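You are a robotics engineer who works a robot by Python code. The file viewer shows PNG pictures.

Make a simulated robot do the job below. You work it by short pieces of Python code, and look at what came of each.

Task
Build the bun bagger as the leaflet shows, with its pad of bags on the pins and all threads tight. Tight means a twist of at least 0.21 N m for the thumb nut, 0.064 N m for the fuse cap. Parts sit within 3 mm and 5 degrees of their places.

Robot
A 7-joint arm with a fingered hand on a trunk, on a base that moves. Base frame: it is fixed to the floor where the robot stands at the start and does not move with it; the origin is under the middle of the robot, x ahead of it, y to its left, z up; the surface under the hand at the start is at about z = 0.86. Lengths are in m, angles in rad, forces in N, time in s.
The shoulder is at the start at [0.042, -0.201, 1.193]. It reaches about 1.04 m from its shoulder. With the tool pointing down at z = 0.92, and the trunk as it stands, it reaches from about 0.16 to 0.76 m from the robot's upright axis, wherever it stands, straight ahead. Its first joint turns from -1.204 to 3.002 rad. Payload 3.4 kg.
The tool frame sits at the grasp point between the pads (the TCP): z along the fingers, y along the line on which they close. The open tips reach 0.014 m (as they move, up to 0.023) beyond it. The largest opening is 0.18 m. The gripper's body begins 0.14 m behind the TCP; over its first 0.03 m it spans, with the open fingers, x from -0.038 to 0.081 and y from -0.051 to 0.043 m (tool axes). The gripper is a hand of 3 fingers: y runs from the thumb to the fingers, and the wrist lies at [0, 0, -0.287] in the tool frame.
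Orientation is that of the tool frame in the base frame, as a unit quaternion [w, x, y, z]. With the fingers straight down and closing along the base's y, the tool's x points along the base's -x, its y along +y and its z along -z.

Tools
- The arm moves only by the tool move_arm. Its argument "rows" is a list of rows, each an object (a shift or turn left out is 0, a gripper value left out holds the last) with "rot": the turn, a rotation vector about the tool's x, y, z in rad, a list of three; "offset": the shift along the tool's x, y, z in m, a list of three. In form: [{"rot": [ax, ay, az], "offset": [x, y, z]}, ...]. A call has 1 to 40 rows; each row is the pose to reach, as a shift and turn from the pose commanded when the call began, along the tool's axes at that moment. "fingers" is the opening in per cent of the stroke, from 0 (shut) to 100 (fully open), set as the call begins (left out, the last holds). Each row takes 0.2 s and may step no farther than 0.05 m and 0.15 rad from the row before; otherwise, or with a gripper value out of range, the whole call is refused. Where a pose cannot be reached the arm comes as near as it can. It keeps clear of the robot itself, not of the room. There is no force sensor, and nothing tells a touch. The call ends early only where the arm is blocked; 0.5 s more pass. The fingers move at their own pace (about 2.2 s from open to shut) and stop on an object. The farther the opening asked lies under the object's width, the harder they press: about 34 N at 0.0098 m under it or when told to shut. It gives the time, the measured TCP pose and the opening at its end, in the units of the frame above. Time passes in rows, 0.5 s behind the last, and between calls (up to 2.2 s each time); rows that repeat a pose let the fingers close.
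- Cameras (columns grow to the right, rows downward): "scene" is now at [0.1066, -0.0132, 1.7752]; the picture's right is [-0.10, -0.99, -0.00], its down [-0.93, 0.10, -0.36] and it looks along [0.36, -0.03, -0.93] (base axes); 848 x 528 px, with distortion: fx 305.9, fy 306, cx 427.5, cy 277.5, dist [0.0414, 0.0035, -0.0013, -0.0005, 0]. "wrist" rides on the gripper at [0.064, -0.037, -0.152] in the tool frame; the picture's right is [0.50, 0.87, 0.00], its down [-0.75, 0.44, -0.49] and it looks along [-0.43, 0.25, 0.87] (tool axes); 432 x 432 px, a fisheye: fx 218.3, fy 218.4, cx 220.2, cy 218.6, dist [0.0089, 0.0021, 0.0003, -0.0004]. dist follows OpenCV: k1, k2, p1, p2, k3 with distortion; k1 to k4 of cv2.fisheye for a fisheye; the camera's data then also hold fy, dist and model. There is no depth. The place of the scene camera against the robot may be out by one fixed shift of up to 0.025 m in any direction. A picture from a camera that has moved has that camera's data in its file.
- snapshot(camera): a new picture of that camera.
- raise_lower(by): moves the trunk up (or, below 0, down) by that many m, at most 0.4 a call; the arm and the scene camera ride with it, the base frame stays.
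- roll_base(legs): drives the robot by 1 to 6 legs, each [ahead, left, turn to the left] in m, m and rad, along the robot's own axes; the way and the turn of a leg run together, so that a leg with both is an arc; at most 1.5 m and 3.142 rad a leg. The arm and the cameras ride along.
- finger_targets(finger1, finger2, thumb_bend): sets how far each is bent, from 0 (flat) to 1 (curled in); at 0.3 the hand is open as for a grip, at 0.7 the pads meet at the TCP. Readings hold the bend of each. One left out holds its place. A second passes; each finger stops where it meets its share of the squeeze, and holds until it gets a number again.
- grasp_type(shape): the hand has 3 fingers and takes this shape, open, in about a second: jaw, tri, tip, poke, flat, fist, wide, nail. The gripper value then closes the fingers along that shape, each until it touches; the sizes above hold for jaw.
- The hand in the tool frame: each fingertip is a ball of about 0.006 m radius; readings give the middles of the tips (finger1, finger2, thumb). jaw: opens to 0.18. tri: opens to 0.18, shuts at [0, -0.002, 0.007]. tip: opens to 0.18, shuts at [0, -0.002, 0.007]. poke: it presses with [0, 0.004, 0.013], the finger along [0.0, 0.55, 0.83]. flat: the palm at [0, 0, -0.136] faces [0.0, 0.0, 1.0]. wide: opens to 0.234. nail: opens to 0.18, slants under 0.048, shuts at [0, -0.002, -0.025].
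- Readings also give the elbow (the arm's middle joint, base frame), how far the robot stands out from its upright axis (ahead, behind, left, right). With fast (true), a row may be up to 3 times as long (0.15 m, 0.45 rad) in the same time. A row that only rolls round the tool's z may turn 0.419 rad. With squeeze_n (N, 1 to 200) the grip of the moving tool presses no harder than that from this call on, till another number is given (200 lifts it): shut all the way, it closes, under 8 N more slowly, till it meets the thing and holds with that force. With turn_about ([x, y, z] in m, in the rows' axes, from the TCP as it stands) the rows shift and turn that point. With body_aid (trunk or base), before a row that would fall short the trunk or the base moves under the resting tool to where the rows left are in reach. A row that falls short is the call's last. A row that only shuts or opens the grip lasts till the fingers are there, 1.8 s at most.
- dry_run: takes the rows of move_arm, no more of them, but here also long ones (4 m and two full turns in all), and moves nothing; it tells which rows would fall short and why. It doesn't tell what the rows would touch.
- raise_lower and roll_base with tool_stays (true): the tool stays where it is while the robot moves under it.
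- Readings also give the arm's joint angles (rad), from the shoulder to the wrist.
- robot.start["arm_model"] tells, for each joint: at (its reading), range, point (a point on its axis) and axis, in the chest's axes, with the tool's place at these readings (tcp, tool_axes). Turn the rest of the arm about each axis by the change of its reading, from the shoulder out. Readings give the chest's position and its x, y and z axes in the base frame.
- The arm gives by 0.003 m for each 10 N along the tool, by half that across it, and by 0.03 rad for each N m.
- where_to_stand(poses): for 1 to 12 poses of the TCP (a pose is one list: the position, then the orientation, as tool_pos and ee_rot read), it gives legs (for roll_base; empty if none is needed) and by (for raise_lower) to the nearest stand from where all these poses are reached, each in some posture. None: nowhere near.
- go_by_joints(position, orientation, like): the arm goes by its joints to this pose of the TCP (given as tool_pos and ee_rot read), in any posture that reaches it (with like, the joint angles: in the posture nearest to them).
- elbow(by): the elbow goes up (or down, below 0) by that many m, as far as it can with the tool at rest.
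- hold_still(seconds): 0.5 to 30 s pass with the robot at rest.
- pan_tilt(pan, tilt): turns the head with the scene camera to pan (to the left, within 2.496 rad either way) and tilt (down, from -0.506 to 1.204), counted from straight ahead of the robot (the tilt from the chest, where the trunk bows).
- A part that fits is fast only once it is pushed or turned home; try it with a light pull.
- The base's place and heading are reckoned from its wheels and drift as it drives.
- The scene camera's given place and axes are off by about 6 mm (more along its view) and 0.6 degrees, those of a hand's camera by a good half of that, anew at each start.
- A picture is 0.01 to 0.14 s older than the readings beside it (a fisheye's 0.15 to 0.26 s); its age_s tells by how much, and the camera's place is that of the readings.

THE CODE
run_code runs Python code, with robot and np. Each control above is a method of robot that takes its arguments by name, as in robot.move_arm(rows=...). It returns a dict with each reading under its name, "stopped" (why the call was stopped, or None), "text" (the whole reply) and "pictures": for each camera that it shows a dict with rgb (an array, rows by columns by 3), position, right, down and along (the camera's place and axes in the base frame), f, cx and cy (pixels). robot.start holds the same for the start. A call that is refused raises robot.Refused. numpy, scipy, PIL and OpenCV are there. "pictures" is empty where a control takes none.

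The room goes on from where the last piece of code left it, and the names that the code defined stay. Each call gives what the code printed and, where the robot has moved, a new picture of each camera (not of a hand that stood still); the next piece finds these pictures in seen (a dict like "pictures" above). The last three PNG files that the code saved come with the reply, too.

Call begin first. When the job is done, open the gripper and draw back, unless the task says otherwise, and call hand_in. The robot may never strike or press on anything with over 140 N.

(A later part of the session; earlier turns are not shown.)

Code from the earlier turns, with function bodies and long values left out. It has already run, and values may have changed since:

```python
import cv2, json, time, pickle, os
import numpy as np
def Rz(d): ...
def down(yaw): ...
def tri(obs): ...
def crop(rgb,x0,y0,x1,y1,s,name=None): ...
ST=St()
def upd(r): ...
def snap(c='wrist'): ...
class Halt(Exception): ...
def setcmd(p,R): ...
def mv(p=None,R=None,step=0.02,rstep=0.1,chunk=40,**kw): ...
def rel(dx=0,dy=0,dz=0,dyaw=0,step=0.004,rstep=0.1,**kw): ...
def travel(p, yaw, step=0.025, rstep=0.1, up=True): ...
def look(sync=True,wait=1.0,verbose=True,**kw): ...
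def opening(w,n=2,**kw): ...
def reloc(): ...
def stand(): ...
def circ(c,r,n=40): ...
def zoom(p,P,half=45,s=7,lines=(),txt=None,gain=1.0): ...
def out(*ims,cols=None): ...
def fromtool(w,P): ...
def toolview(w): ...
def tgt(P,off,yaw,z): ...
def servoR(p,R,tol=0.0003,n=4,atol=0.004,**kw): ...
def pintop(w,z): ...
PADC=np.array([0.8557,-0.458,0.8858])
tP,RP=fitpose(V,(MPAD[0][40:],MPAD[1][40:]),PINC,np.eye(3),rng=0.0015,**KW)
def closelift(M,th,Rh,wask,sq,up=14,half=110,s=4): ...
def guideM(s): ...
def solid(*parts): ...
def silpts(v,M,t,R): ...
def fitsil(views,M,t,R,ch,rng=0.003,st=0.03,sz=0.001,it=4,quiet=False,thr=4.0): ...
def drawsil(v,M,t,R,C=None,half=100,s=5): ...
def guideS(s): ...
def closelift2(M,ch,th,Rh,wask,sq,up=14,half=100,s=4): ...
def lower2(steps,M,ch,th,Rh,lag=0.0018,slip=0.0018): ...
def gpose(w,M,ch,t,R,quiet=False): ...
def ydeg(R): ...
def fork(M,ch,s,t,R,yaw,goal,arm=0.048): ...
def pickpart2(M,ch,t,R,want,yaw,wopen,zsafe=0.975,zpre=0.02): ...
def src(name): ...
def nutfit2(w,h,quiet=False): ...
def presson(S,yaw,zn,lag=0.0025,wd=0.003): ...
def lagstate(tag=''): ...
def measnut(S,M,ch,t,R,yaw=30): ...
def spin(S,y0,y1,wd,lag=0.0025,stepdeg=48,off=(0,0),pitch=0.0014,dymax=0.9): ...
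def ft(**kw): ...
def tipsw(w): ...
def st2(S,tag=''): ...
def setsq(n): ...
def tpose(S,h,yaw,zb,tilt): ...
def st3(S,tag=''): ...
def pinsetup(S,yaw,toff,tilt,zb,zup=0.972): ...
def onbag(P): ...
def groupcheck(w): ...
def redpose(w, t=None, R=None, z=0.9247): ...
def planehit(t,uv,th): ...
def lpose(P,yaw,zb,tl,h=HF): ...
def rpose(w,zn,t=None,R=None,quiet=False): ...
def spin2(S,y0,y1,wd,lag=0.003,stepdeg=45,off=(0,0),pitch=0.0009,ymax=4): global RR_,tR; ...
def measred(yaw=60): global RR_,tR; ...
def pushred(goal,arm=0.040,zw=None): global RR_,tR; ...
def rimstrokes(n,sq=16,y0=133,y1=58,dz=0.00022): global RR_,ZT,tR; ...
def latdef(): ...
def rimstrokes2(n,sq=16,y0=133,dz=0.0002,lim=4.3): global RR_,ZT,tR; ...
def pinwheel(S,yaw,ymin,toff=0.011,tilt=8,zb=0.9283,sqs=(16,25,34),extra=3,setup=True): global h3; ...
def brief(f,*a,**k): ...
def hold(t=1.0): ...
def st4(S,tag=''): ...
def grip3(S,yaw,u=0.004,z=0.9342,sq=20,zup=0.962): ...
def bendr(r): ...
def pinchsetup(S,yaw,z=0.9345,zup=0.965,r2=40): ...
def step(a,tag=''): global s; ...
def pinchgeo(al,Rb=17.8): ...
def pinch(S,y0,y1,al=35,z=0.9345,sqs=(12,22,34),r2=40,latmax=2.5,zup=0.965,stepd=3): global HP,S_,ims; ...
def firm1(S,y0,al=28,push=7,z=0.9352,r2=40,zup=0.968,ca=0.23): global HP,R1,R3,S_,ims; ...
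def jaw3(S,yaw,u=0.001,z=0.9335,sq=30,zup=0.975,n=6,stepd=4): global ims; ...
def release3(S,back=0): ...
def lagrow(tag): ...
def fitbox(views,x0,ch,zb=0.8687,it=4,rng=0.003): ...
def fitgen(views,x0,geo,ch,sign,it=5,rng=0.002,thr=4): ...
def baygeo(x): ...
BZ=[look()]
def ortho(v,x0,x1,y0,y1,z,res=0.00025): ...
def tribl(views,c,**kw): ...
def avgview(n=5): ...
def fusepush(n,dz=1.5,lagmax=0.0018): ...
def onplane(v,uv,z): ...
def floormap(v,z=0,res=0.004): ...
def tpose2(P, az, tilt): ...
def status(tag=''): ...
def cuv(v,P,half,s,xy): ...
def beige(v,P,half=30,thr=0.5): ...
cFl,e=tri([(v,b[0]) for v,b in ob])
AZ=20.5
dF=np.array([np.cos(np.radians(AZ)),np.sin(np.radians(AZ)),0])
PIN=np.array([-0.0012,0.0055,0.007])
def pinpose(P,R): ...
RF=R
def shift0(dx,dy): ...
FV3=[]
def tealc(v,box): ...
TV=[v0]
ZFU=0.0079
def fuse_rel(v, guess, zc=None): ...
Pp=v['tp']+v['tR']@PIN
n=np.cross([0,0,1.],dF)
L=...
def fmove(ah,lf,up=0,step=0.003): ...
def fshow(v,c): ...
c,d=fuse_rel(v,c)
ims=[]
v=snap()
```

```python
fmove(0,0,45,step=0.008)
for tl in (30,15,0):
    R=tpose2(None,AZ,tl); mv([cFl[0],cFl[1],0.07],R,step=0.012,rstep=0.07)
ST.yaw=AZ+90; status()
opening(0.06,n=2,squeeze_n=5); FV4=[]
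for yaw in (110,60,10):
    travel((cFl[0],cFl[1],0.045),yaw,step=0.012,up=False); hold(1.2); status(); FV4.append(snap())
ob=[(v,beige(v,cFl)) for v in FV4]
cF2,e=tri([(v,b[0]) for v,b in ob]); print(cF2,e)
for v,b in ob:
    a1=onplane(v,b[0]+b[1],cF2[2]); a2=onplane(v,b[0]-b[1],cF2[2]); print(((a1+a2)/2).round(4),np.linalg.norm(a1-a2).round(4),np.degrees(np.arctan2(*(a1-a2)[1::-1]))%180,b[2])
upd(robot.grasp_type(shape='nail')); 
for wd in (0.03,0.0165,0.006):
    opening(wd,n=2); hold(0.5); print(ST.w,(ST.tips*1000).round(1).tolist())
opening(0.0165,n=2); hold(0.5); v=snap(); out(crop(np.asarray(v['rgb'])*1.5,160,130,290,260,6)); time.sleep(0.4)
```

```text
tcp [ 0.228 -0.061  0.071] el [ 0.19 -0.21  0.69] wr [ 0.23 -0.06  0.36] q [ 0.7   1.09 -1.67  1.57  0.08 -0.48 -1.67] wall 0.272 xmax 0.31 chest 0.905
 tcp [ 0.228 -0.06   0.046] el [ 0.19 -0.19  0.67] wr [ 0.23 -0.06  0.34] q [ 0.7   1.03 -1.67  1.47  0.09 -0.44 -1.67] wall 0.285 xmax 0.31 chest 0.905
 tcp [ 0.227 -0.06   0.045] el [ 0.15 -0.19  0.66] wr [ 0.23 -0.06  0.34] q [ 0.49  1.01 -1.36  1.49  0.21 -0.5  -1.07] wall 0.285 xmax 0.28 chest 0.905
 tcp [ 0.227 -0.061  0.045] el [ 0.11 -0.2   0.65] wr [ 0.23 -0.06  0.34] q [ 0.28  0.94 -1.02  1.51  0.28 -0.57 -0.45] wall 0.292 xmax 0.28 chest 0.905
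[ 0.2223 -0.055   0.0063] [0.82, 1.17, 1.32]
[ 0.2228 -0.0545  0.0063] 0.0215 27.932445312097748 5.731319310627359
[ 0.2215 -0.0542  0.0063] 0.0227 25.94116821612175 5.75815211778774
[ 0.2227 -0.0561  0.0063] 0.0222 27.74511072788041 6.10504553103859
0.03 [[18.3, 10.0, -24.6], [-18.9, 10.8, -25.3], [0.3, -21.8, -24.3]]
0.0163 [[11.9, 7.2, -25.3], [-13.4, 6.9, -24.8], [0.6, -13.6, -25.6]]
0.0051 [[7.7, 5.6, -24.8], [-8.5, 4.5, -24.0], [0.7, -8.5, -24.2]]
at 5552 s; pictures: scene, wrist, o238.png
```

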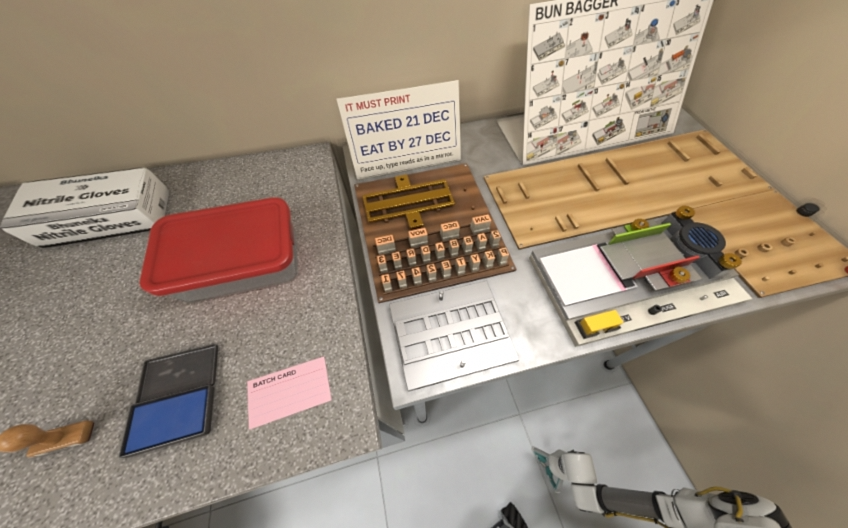

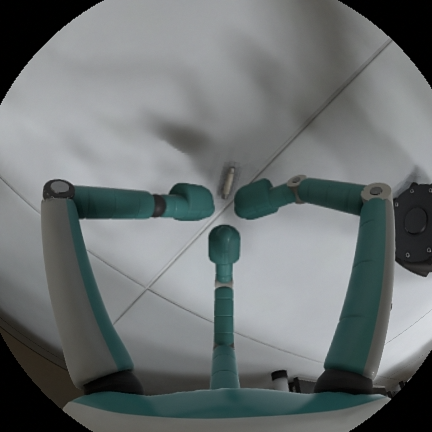

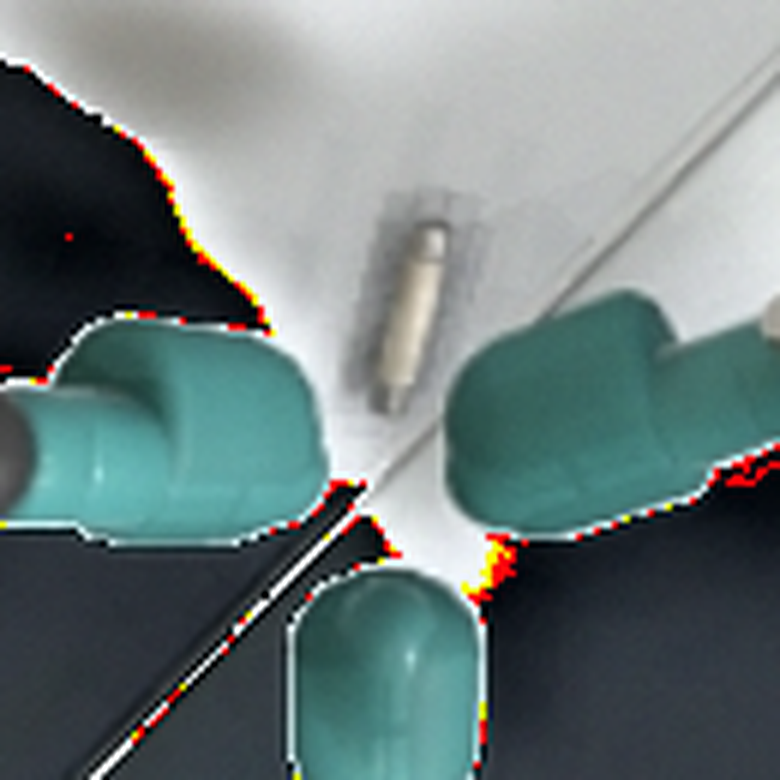

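```python
YF=27.2; opening(0.024,n=2); ZF0=0.0033
def fuse_tool(v,zc=None):
    t=toolview(v); z=ZF0+0.0032-(ST.cp_[2] if zc is None else zc); g=np.array([0.001,-0.003,z]); b=beige(t,g,20); c=onplane(t,b[0],z); a1=onplane(t,b[0]+b[1],z); a2=onplane(t,b[0]-b[1],z)
    print('fuse in tool',(c*1000).round(1),'dir %.1f len %.1f'%((np.degrees(np.arctan2(*(a1-a2)[1::-1]))+90)%180-90,np.linalg.norm(a1-a2)*1000)); return c
want=np.array([0.0012,-0.0033])
travel(tgt(cF2,want,YF,0.02),YF,step=0.01,up=False); hold(1.0)
for z in (0.005,-0.005):
    v=snap(); c=fuse_tool(v); e=Rz(YF)@np.r_[c[:2]-want,0]; mv(np.r_[ST.cp_[:2]+0.8*e[:2],z],step=0.005); hold(1.0)
v0=snap(); c=fuse_tool(v0); print((ST.tips*1000).round(1).tolist(),(ST.p-ST.cp_)*1000)
t=toolview(v0); out(zoom(t,[0,0,0.015],50,8,gain=1.3,lines=[np.array([c-[0.016,0,0],c+[0.016,0,0]])])); time.sleep(0.4)
```

```text
fuse in tool [  2.6  -3.8 -13.5] dir 0.3 len 20.0
fuse in tool [ 0.3 -3.4  1.5] dir -0.8 len 21.1
fuse in tool [ 1.6 -2.7 11.5] dir -1.7 len 21.6
[[15.9, 9.5, -24.9], [-15.3, 8.6, -23.7], [-0.1, -17.9, -23.5]] [ 2.7172 -2.4231 -1.1745]
at 5560 s; pictures: scene, wrist, o239.png
```

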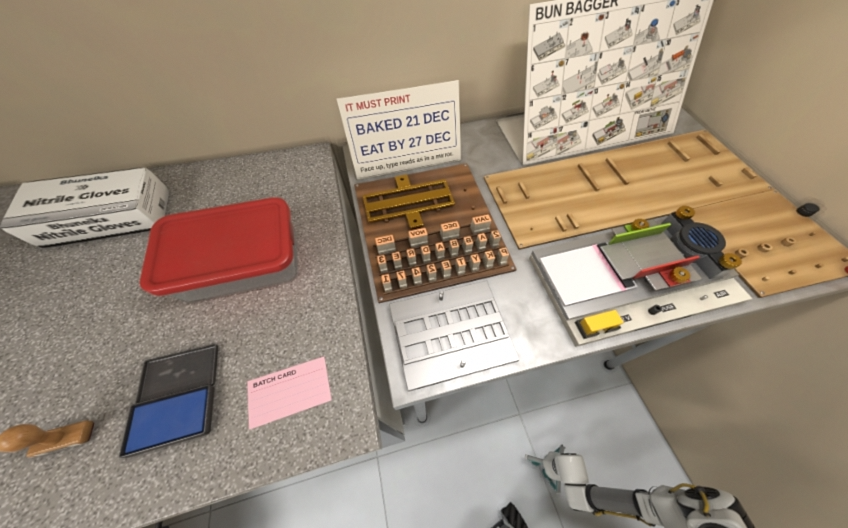

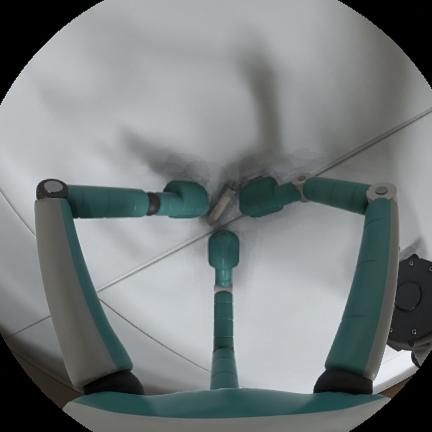

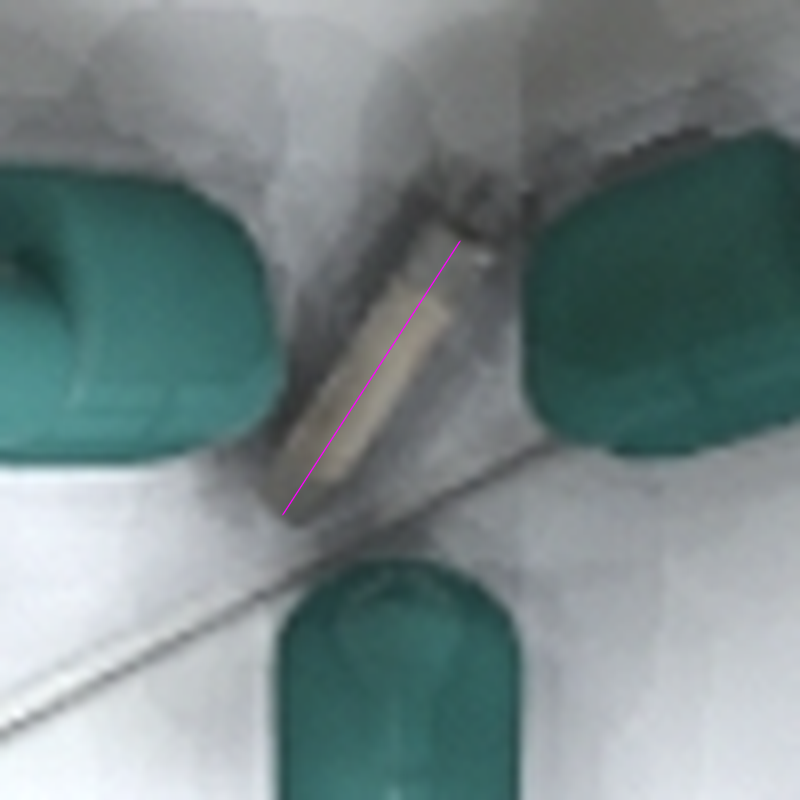

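```python
NB=[(160,175,212,222),(236,172,285,222),(203,224,245,268)]
cc=lambda v:np.concatenate([tealc(v,b) for b in NB]); c0=cc(v0)
for k in range(12):
    rel(dz=-1.3,step=0.002); hold(0.5); v=snap(); d=cc(v)-c0
    print('z %.1f'%(ST.cp_[2]*1000),'lag',((ST.p-ST.cp_)*1000).round(1),'px',d.round(2),end=' '); c=fuse_tool(v)
    if np.abs(d).max()>0.5 or (ST.p-ST.cp_)[2]>0.0022: break
print((ST.tips*1000).round(1).tolist())
t=toolview(v); out(zoom(t,[0,0,0.02],50,8,gain=1.3,lines=[np.array([c-[0.016,0,0],c+[0.016,0,0]])])); time.sleep(0.4)
```

```text
z -6.3 lag [ 1.  -1.8 -1.5] px [-0.02 -0.01 -0.   -0.    0.    0.03] fuse in tool [ 2.2 -3.7 12.8] dir -3.3 len 21.3
z -7.6 lag [ 2.3 -1.3 -1.4] px [-0.05 -0.04 -0.05 -0.01 -0.01 -0.  ] fuse in tool [ 2.3 -3.4 14.1] dir -2.6 len 21.5
z -8.9 lag [ 1.8 -3.1 -1.5] px [-0.05 -0.04 -0.01 -0.03 -0.01  0.03] fuse in tool [ 2.5 -3.  15.4] dir -1.5 len 20.4
z -10.2 lag [ 1.5 -1.4 -0.5] px [-0.08 -0.09 -0.01  0.    0.    0.03] fuse in tool [ 1.9 -3.  16.7] dir -1.1 len 20.3
z -11.5 lag [ 1.5 -2.  -0.6] px [-0.06 -0.06 -0.05  0.03  0.02  0.08] fuse in tool [ 1.5 -3.1 18. ] dir -1.6 len 20.1
z -12.8 lag [ 2.3 -1.4 -0.6] px [-0.08 -0.05 -0.01 -0.03  0.02  0.07] fuse in tool [ 1.5 -3.3 19.3] dir -1.3 len 20.6
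z -14.1 lag [ 1.2 -1.8 -0.1] px [-0.14  0.1   0.01 -0.02  0.01  0.09] fuse in tool [ 1.9 -3.5 20.6] dir -0.5 len 19.9
z -15.4 lag [ 2.5 -2.2  0.8] px [0.43 0.94 0.03 0.02 0.   0.17] fuse in tool [ 1.4 -2.7 21.9] dir -0.5 len 21.0
[[15.9, 9.5, -24.9], [-15.3, 8.6, -23.7], [0.2, -17.9, -25.0]]
at 5568 s; pictures: scene, wrist, o240.png
```

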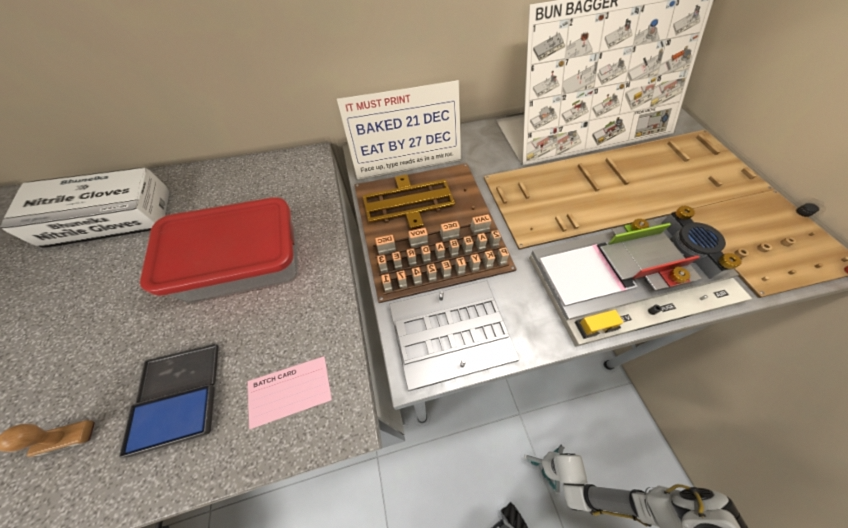

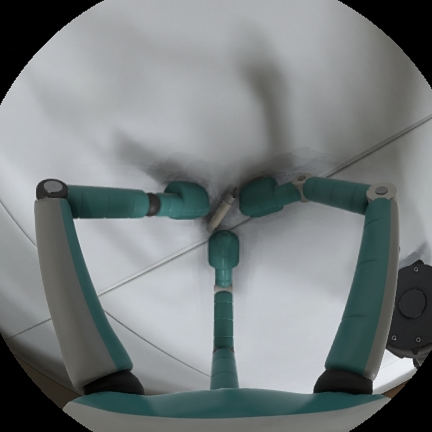

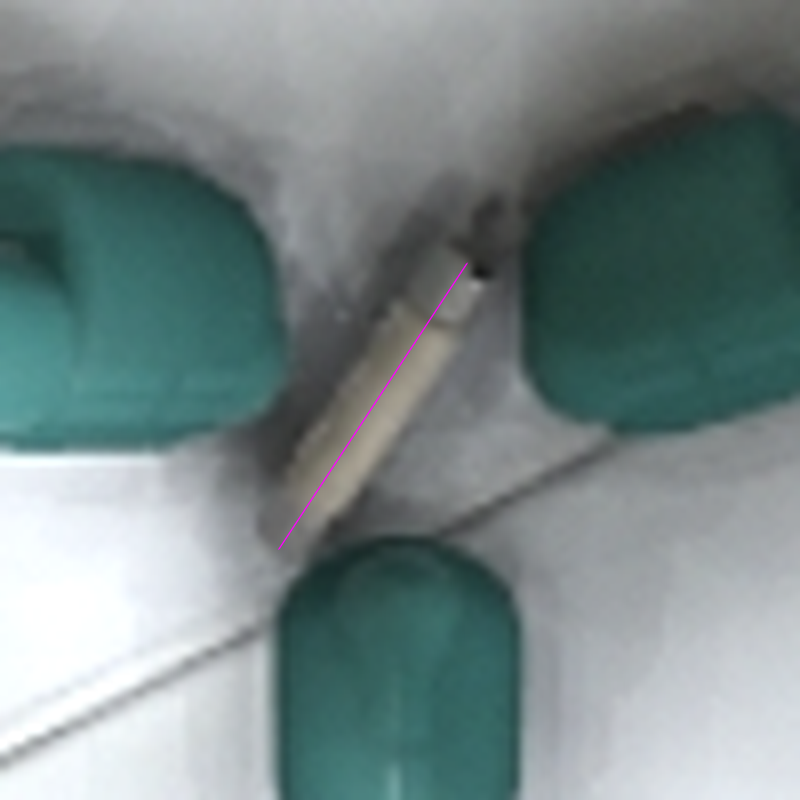

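```python
rel(dz=-0.8,step=0.002); v=snap(); print((cc(v)-c0).round(2)); ims=[]
Z=lambda v:zoom(toolview(v),[0,0,0.02],40,7,gain=1.5)
opening(0,n=1,squeeze_n=5); hold(1.0); v=snap(); ims.append(Z(v)); print(ST.w,(ST.tips*1000).round(1).tolist())
rel(dz=8,step=0.008); hold(0.5); v=snap(); ims.append(Z(v)); print(ST.w,(ST.tips*1000).round(1).tolist())
rel(dz=8,step=0.008); hold(0.5); v=snap(); ims.append(Z(v)); print(ST.w,(ST.tips*1000).round(1).tolist())
out(*ims,cols=3); time.sleep(0.4)
```

```text
[0.08 0.89 0.02 0.04 0.13 0.33]
0.0052 [[5.7, 3.4, -24.8], [-4.6, 2.8, -25.0], [-0.2, -9.7, -26.4]]
0.0045 [[5.6, 3.9, -25.0], [-4.6, 2.8, -25.0], [-0.2, -9.7, -26.4]]
0.0045 [[5.6, 3.9, -25.0], [-4.6, 2.8, -25.0], [-0.2, -9.7, -26.4]]
at 5573 s; pictures: scene, wrist, o241.png
```

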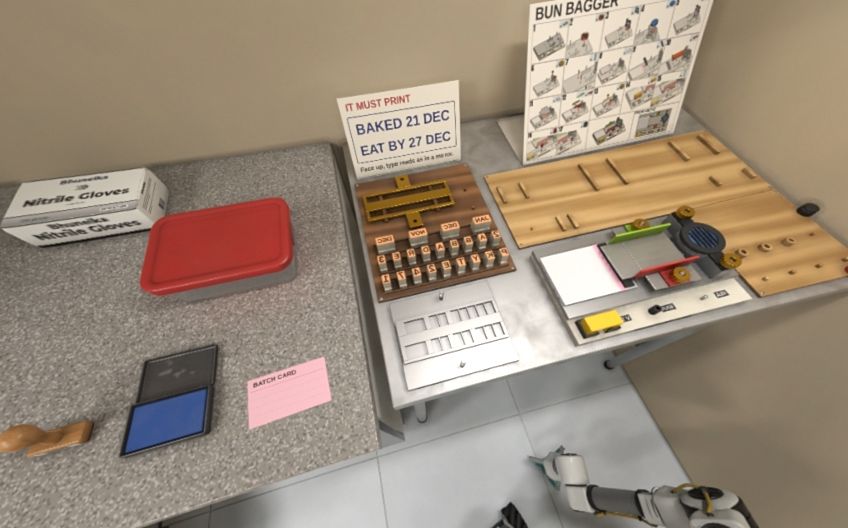

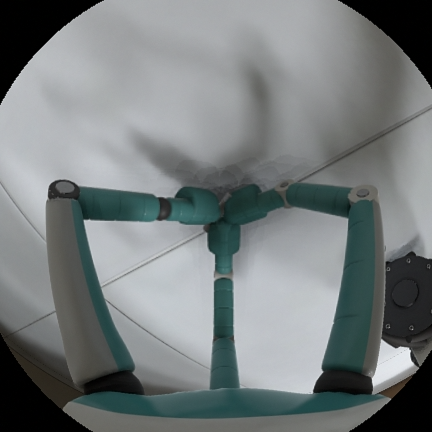

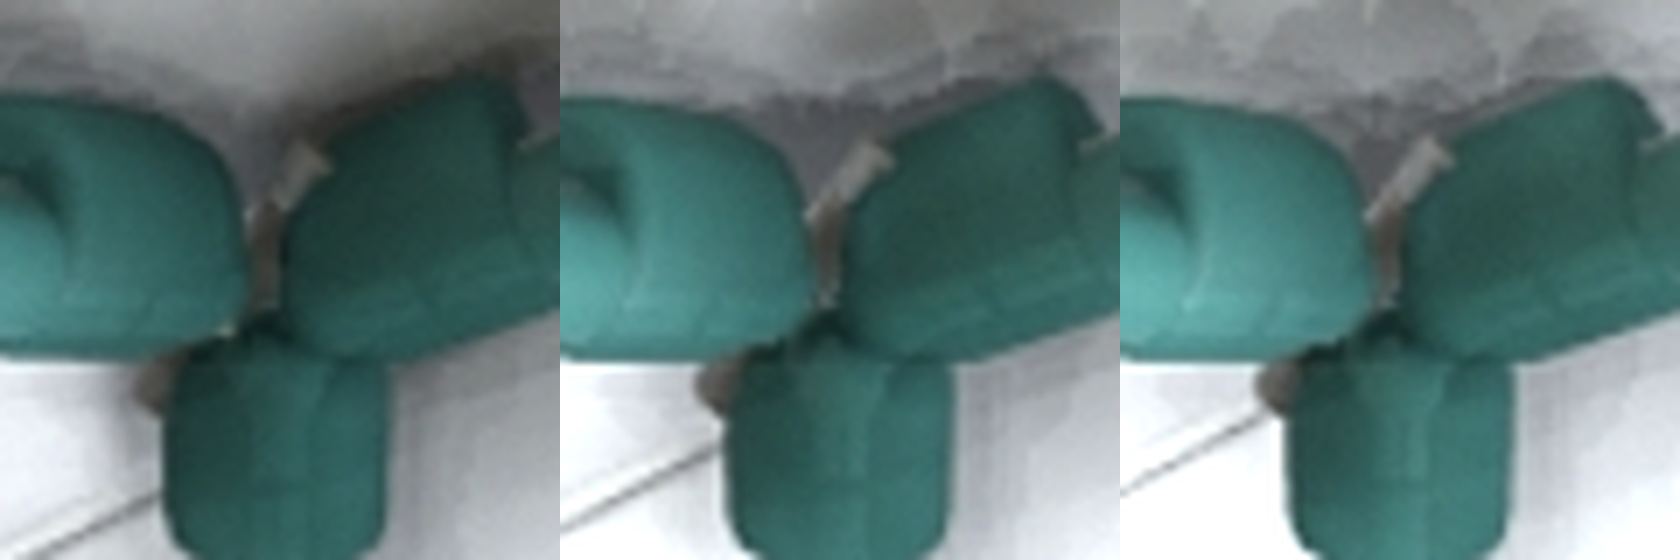

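```python
va=snap(); hold(10); vb=snap(); print(ST.w,(ST.tips*1000).round(1).tolist(),(cc(vb)-cc(va)).round(2))
Z2=lambda v:zoom(toolview(v),[0,0,0.02],26,13,gain=1.8)
out(Z2(va),Z2(vb)); time.sleep(0.4)
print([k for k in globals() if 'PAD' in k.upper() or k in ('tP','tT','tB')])
out(ortho(BZ[1],0.46,0.68,-0.10,0.12,0.899,res=0.0003)); time.sleep(0.4)
```

```text
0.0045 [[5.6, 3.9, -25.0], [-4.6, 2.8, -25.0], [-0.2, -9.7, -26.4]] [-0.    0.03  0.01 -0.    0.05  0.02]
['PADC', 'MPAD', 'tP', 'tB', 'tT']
at 5583 s; pictures: scene, wrist, o242.png, o243.png
```

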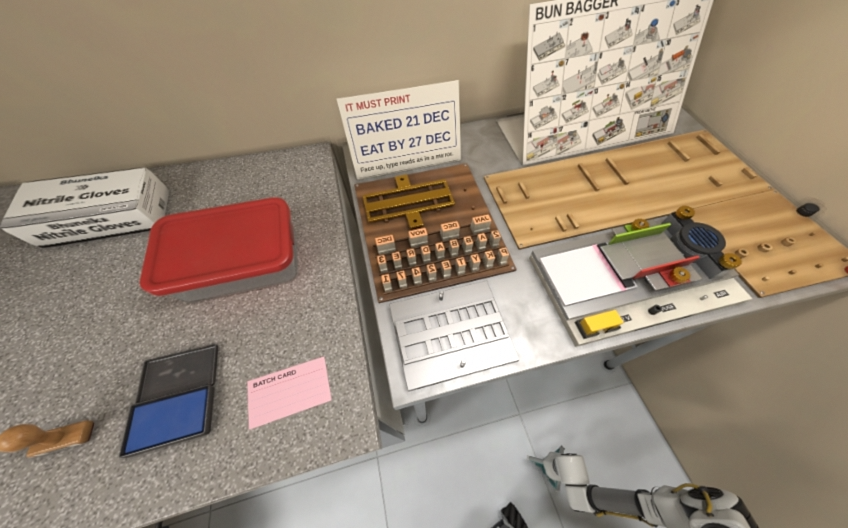

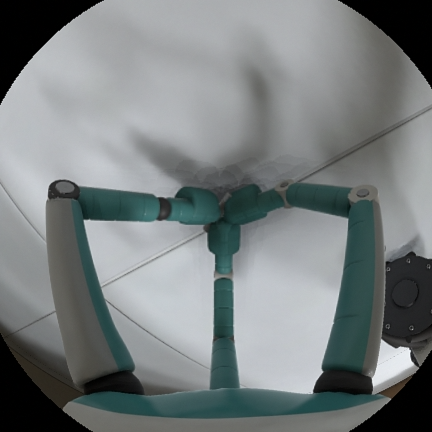

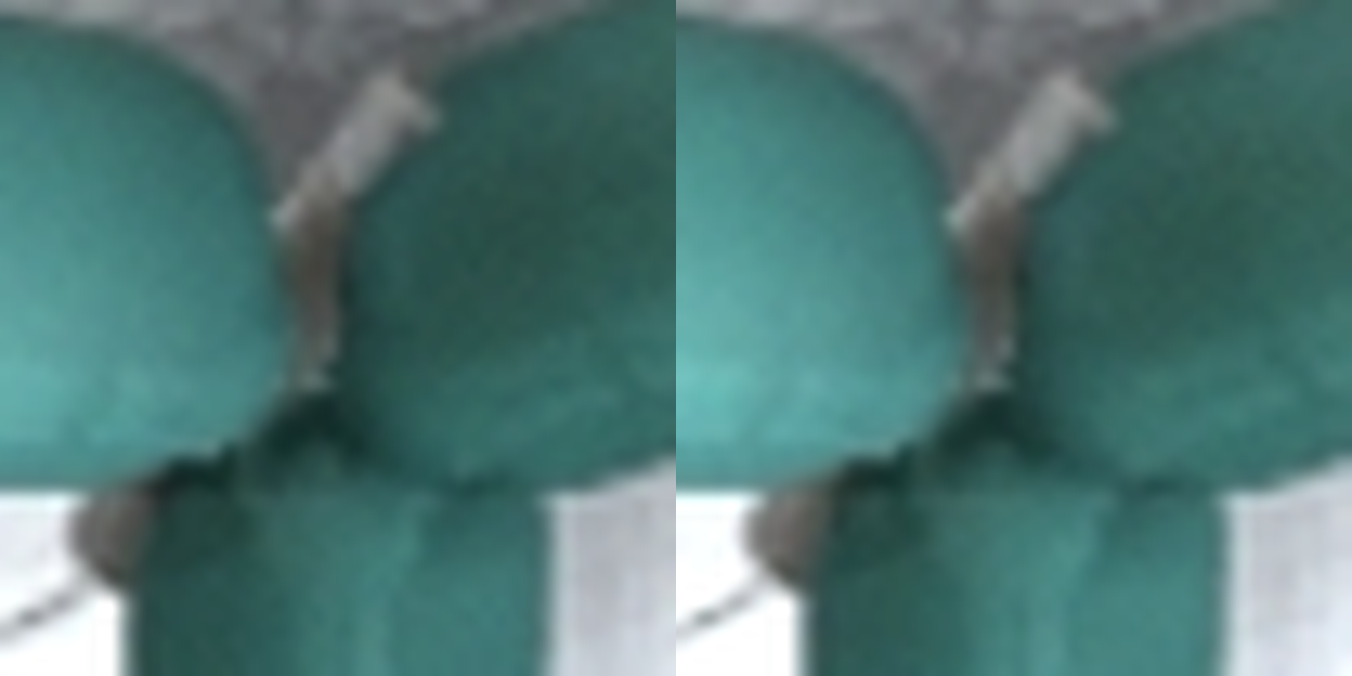

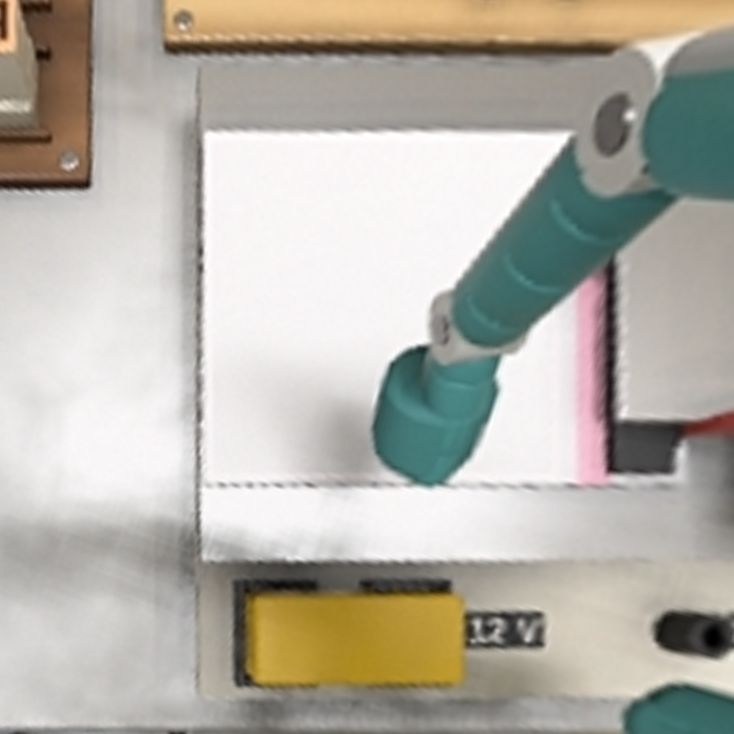

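```python
print(PADC,tP)
ims=[]
mv([ST.cp_[0],ST.cp_[1],0.04],step=0.008); travel((0.22,-0.08,0.18),YF,step=0.015,up=False); status()
for by in (0.24,0.24):
    upd(robot.raise_lower(by=by)); hold(0.6); setcmd(ST.p,ST.R); status(); print(ST.w); ims.append(Z2(snap()))
    if ST.w<0.002: raise Halt('lost?')
for p,yaw in (((0.24,-0.12,0.8),0),((0.27,-0.15,0.92),-30),((0.30,-0.15,0.99),-50)):
    travel(p,yaw,step=0.018,rstep=0.08,up=False); status()
ims.append(Z2(snap())); out(*ims,cols=3); time.sleep(0.3); print(ST.w,ST.r['trunk travel left (down, up)'])
```

```text
[ 0.8557 -0.458   0.8858] [ 0.5871 -0.0687  0.8999]
 tcp [ 0.222 -0.082  0.18 ] el [ 0.15 -0.26  0.78] wr [ 0.22 -0.08  0.47] q [ 0.18  1.33 -1.06  1.96  0.18 -0.62 -0.46] wall 0.225 xmax 0.27 chest 0.905
 tcp [ 0.221 -0.082  0.419] el [ 0.07 -0.27  0.99] wr [ 0.22 -0.08  0.71] q [ 0.12  1.23 -1.15  1.88  0.58 -0.76 -0.78] wall 0.216 xmax 0.28 chest 1.144
0.004
 tcp [ 0.221 -0.082  0.66 ] el [ 0.05 -0.27  1.21] wr [ 0.22 -0.08  0.95] q [ 0.08  1.18 -1.13  1.82  0.68 -0.82 -0.88] wall 0.218 xmax 0.28 chest 1.383
0.0039
 tcp [ 0.24  -0.118  0.8  ] el [ 0.05 -0.3   1.34] wr [ 0.24 -0.12  1.09] q [ 0.05  1.52 -1.    2.14  0.87 -0.85 -0.43] wall 0.174 xmax 0.30 chest 1.383
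 tcp [ 0.272 -0.149  0.92 ] el [ 0.04 -0.3   1.45] wr [ 0.26 -0.15  1.21] q [ 0.16  1.8  -0.91  2.26  1.23 -0.86 -0.08] wall 0.168 xmax 0.33 chest 1.383
 tcp [ 0.299 -0.15   0.99 ] el [ 0.02 -0.3   1.48] wr [ 0.29 -0.15  1.28] q [ 0.26  1.87 -0.78  2.27  1.46 -1.    0.16] wall 0.171 xmax 0.36 chest 1.383
0.0039 [-0.488, 0.055]
at 5604 s; pictures: scene, wrist
```

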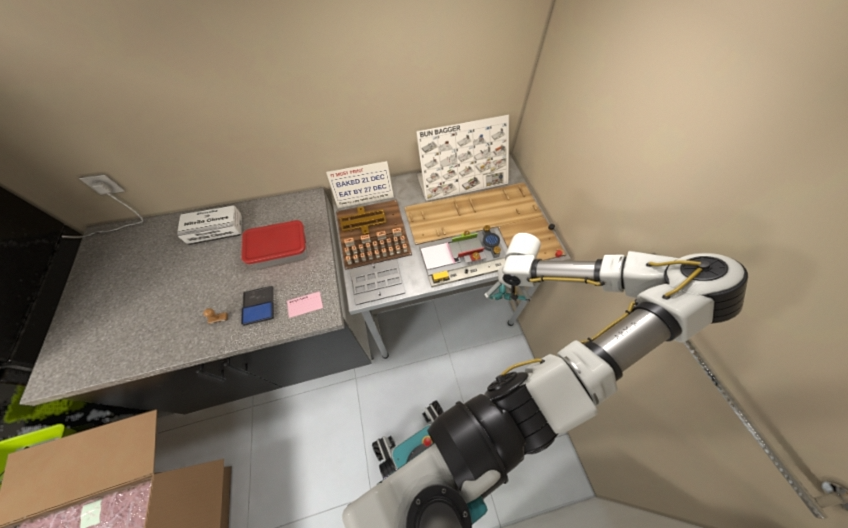

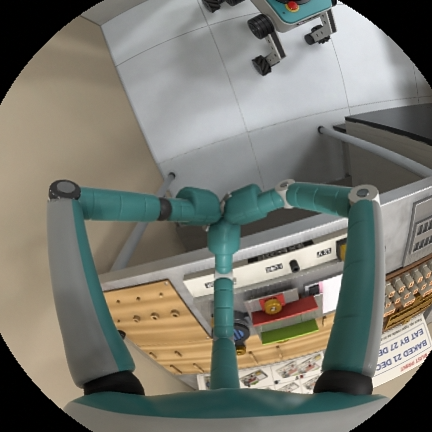

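```python
travel((0.45,-0.05,0.98),-75,step=0.018,rstep=0.08,up=False); travel((0.585,0.01,0.94),-90,step=0.015,up=False); status(); hold(1.0); q=reloc(); stand(); print(ST.w)
out(Z2(q),ortho(q,0.50,0.68,-0.08,0.10,0.8999,res=0.00027)); time.sleep(0.4)
```

```text
tcp [0.585 0.01  0.94 ] el [ 0.23 -0.1   1.21] wr [0.58 0.01 1.23] q [ 0.89  0.72 -0.77  1.26  0.99 -1.68  0.58] wall 0.372 xmax 0.64 chest 1.384
loc n=18/20 med 0.21 dp [ 4.12 -1.43 -1.99] dr [-6.1  5.1  7.9] tcp [589.63  10.66 938.56]
rebase 0.455 [ 4.12 -1.43 -1.99]
loc n=19/21 med 0.29 dp [-0.26 -0.02 -0.98] dr [-1.9  2.1 -0.9] tcp [589.37  10.64 937.58]
rebase -0.051 [-0.26 -0.02 -0.98]
stand [-0.15   0.243] 16.1 shoulder [-0.07   0.052  1.381]
0.0039
at 5612 s; pictures: scene, wrist, o245.png
```

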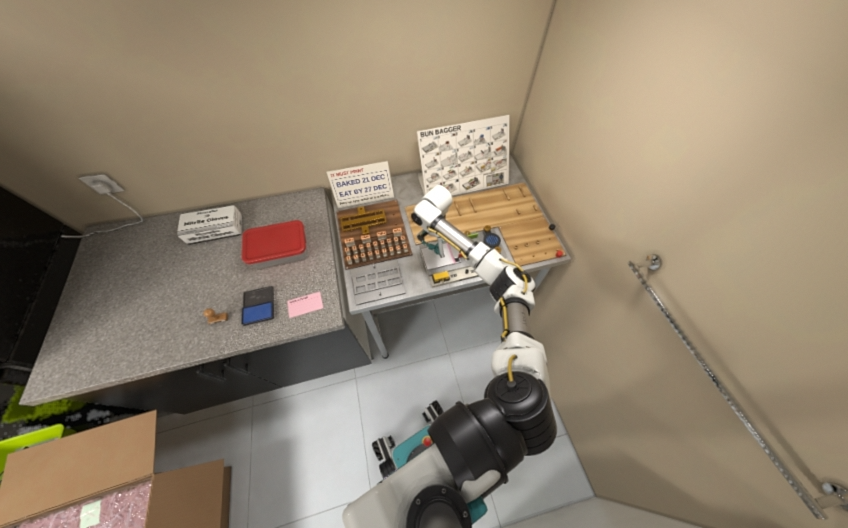

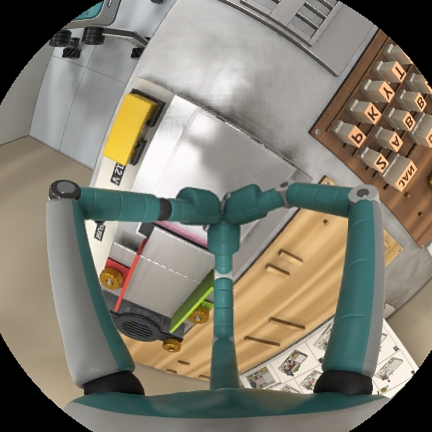

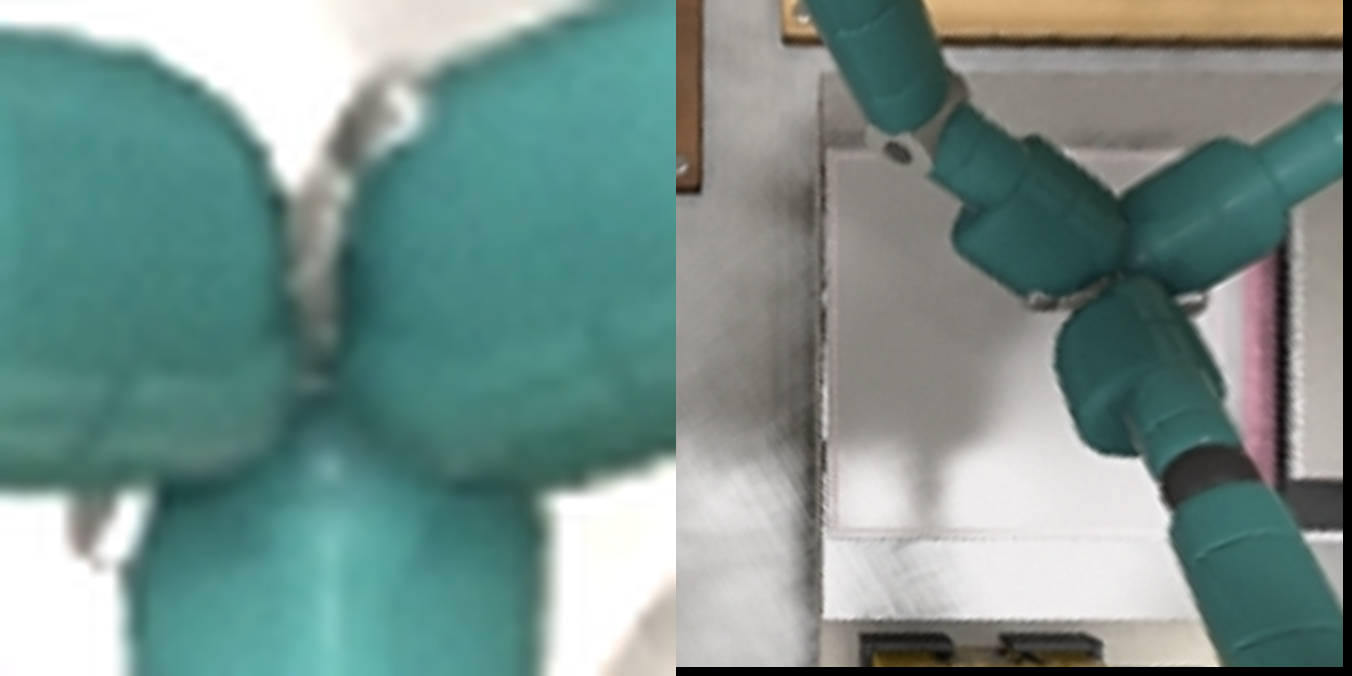

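```python
t=toolview(q); ee=[onplane(t,cuv(t,[0,0,0.02],26,13,xy),0.0215) for xy in ((405,92),(100,545))]; print(np.round(ee,4),np.linalg.norm(ee[0]-ee[1]))
hN=np.array([(ee[0][0]+ee[1][0])/2,-0.003]); print(hN)
PP=np.array([0.598,0.0530])
mv(tgt(PP,hN,-90,0.90),step=0.01); w=servoR(tgt(PP,hN,-90,0.889),down(-90),tol=0.0005,n=3,atol=0.02)
NB=[(170,180,218,224),(226,176,275,224),(203,224,245,262)]; c0=cc(w)
for k in range(9):
    rel(dz=-1.2,step=0.002); w=look(sync=False,verbose=False,wait=0.6); L=w['tp'][2]-ST.cp_[2]; d=cc(w)-c0; print('z %.1f lag %.1f'%(w['tp'][2]*1000,L*1000),d.round(2),w['nl'],(w['tp'][:2]*1000).round(1))
    if L>0.0011 or np.abs(d).max()>0.45: break
out(zoom(toolview(w),[0,0,0.02],60,7)); time.sleep(0.4)
```

```text
[[-0.0145 -0.005   0.0215]
 [ 0.0167 -0.0056  0.0215]] 0.031236367582274445
[ 0.0011 -0.003 ]
servo 3 err [ 0.61  0.02 -0.24] ang [ 2.8  4.1 -7.1] n 10
z 887.8 lag -0.3 [-0.01  0.02  0.01  0.01 -0.    0.01] 10 [599.9  53.8]
z 886.4 lag -0.4 [ 0.01 -0.02  0.   -0.    0.01 -0.  ] 10 [600.4  54.1]
z 885.4 lag -0.2 [ 0.01 -0.01  0.01  0.01  0.    0.  ] 10 [600.   53.9]
z 884.5 lag 0.0 [ 0.03 -0.04  0.03  0.03 -0.01 -0.01] 10 [600.4  54.1]
z 883.1 lag -0.2 [ 0.03  0.08  0.12  0.03  0.09 -0.03] 10 [601.6  54. ]
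z 883.8 lag 1.8 [ 0.02  0.12  0.14  0.07  0.09 -0.06] 10 [600.2  53.8]
at 5627 s; pictures: scene, wrist, o246.png
```

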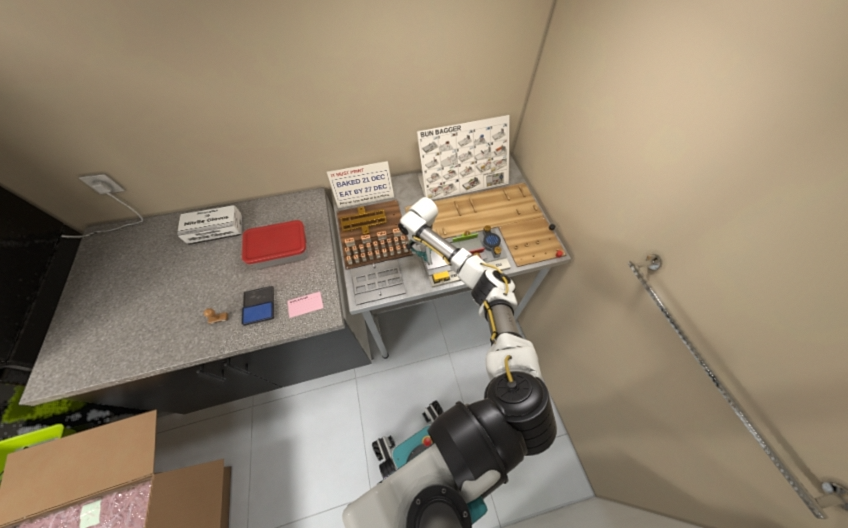

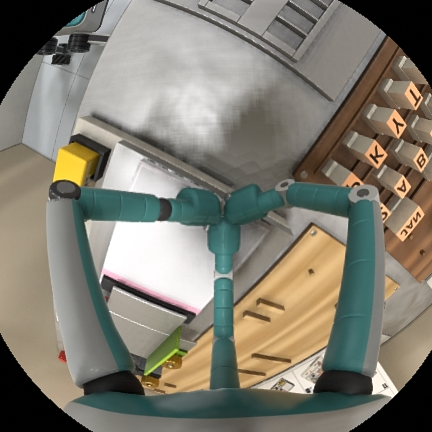

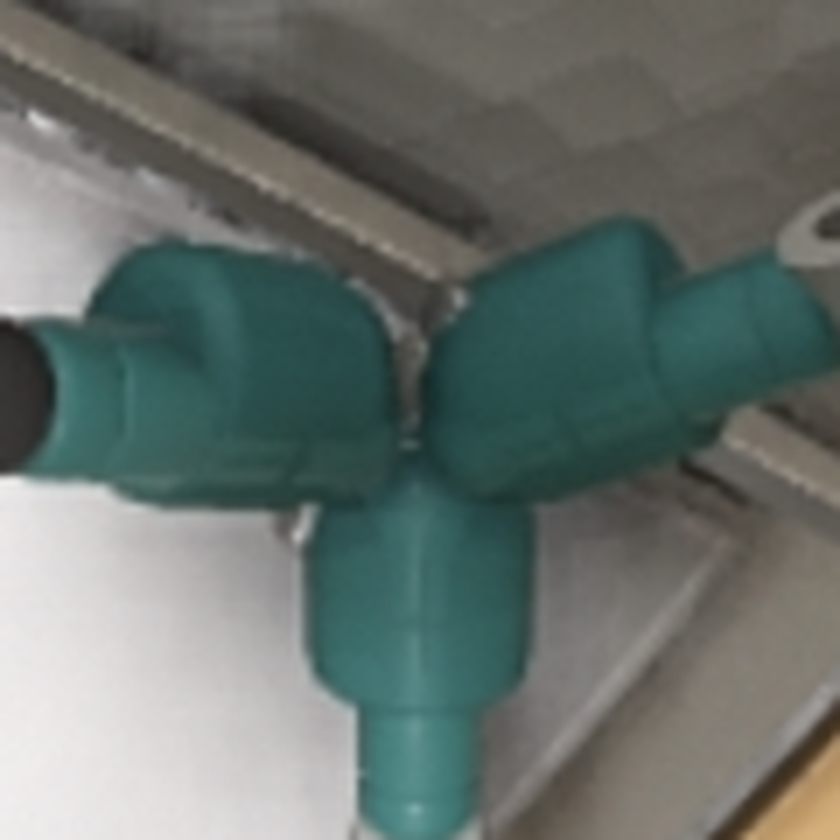

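```python
rel(dz=1.0,step=0.002); ims=[]
for wd in (0.009,0.014,0.024):
    opening(wd,n=1); w=look(sync=False,wait=0.8); ims.append(zoom(toolview(w),[0,0,0.02],45,6))
hold(2); w=look(sync=False); ims.append(zoom(toolview(w),[0,0,0.02],45,6))
out(*ims,cols=2); time.sleep(0.4)
```

```text
vis [600.29  53.47 883.92] yaw -89.48 tilt [ 3.7 -2.9] n 9 | vis-cmd [-0.1  -0.6   0.87] vis-cam [-1.6 -1.4  1.2] w 0.0094
vis [600.52  53.61 883.74] yaw -89.58 tilt [ 1.8 -2.3] n 9 | vis-cmd [ 0.13 -0.47  0.7 ] vis-cam [-1.3  0.3  0.4] w 0.0144
vis [600.38  53.63 883.5 ] yaw -89.54 tilt [ 3.4 -1.9] n 8 | vis-cmd [-0.01 -0.45  0.46] vis-cam [-0.5  0.3  0.4] w 0.0236
vis [600.15  53.57 883.91] yaw -89.54 tilt [ 3.  -3.8] n 7 | vis-cmd [-0.24 -0.51  0.87] vis-cam [-0.7  0.4  1.6] w 0.023
at 5635 s; pictures: scene, wrist, o247.png
```

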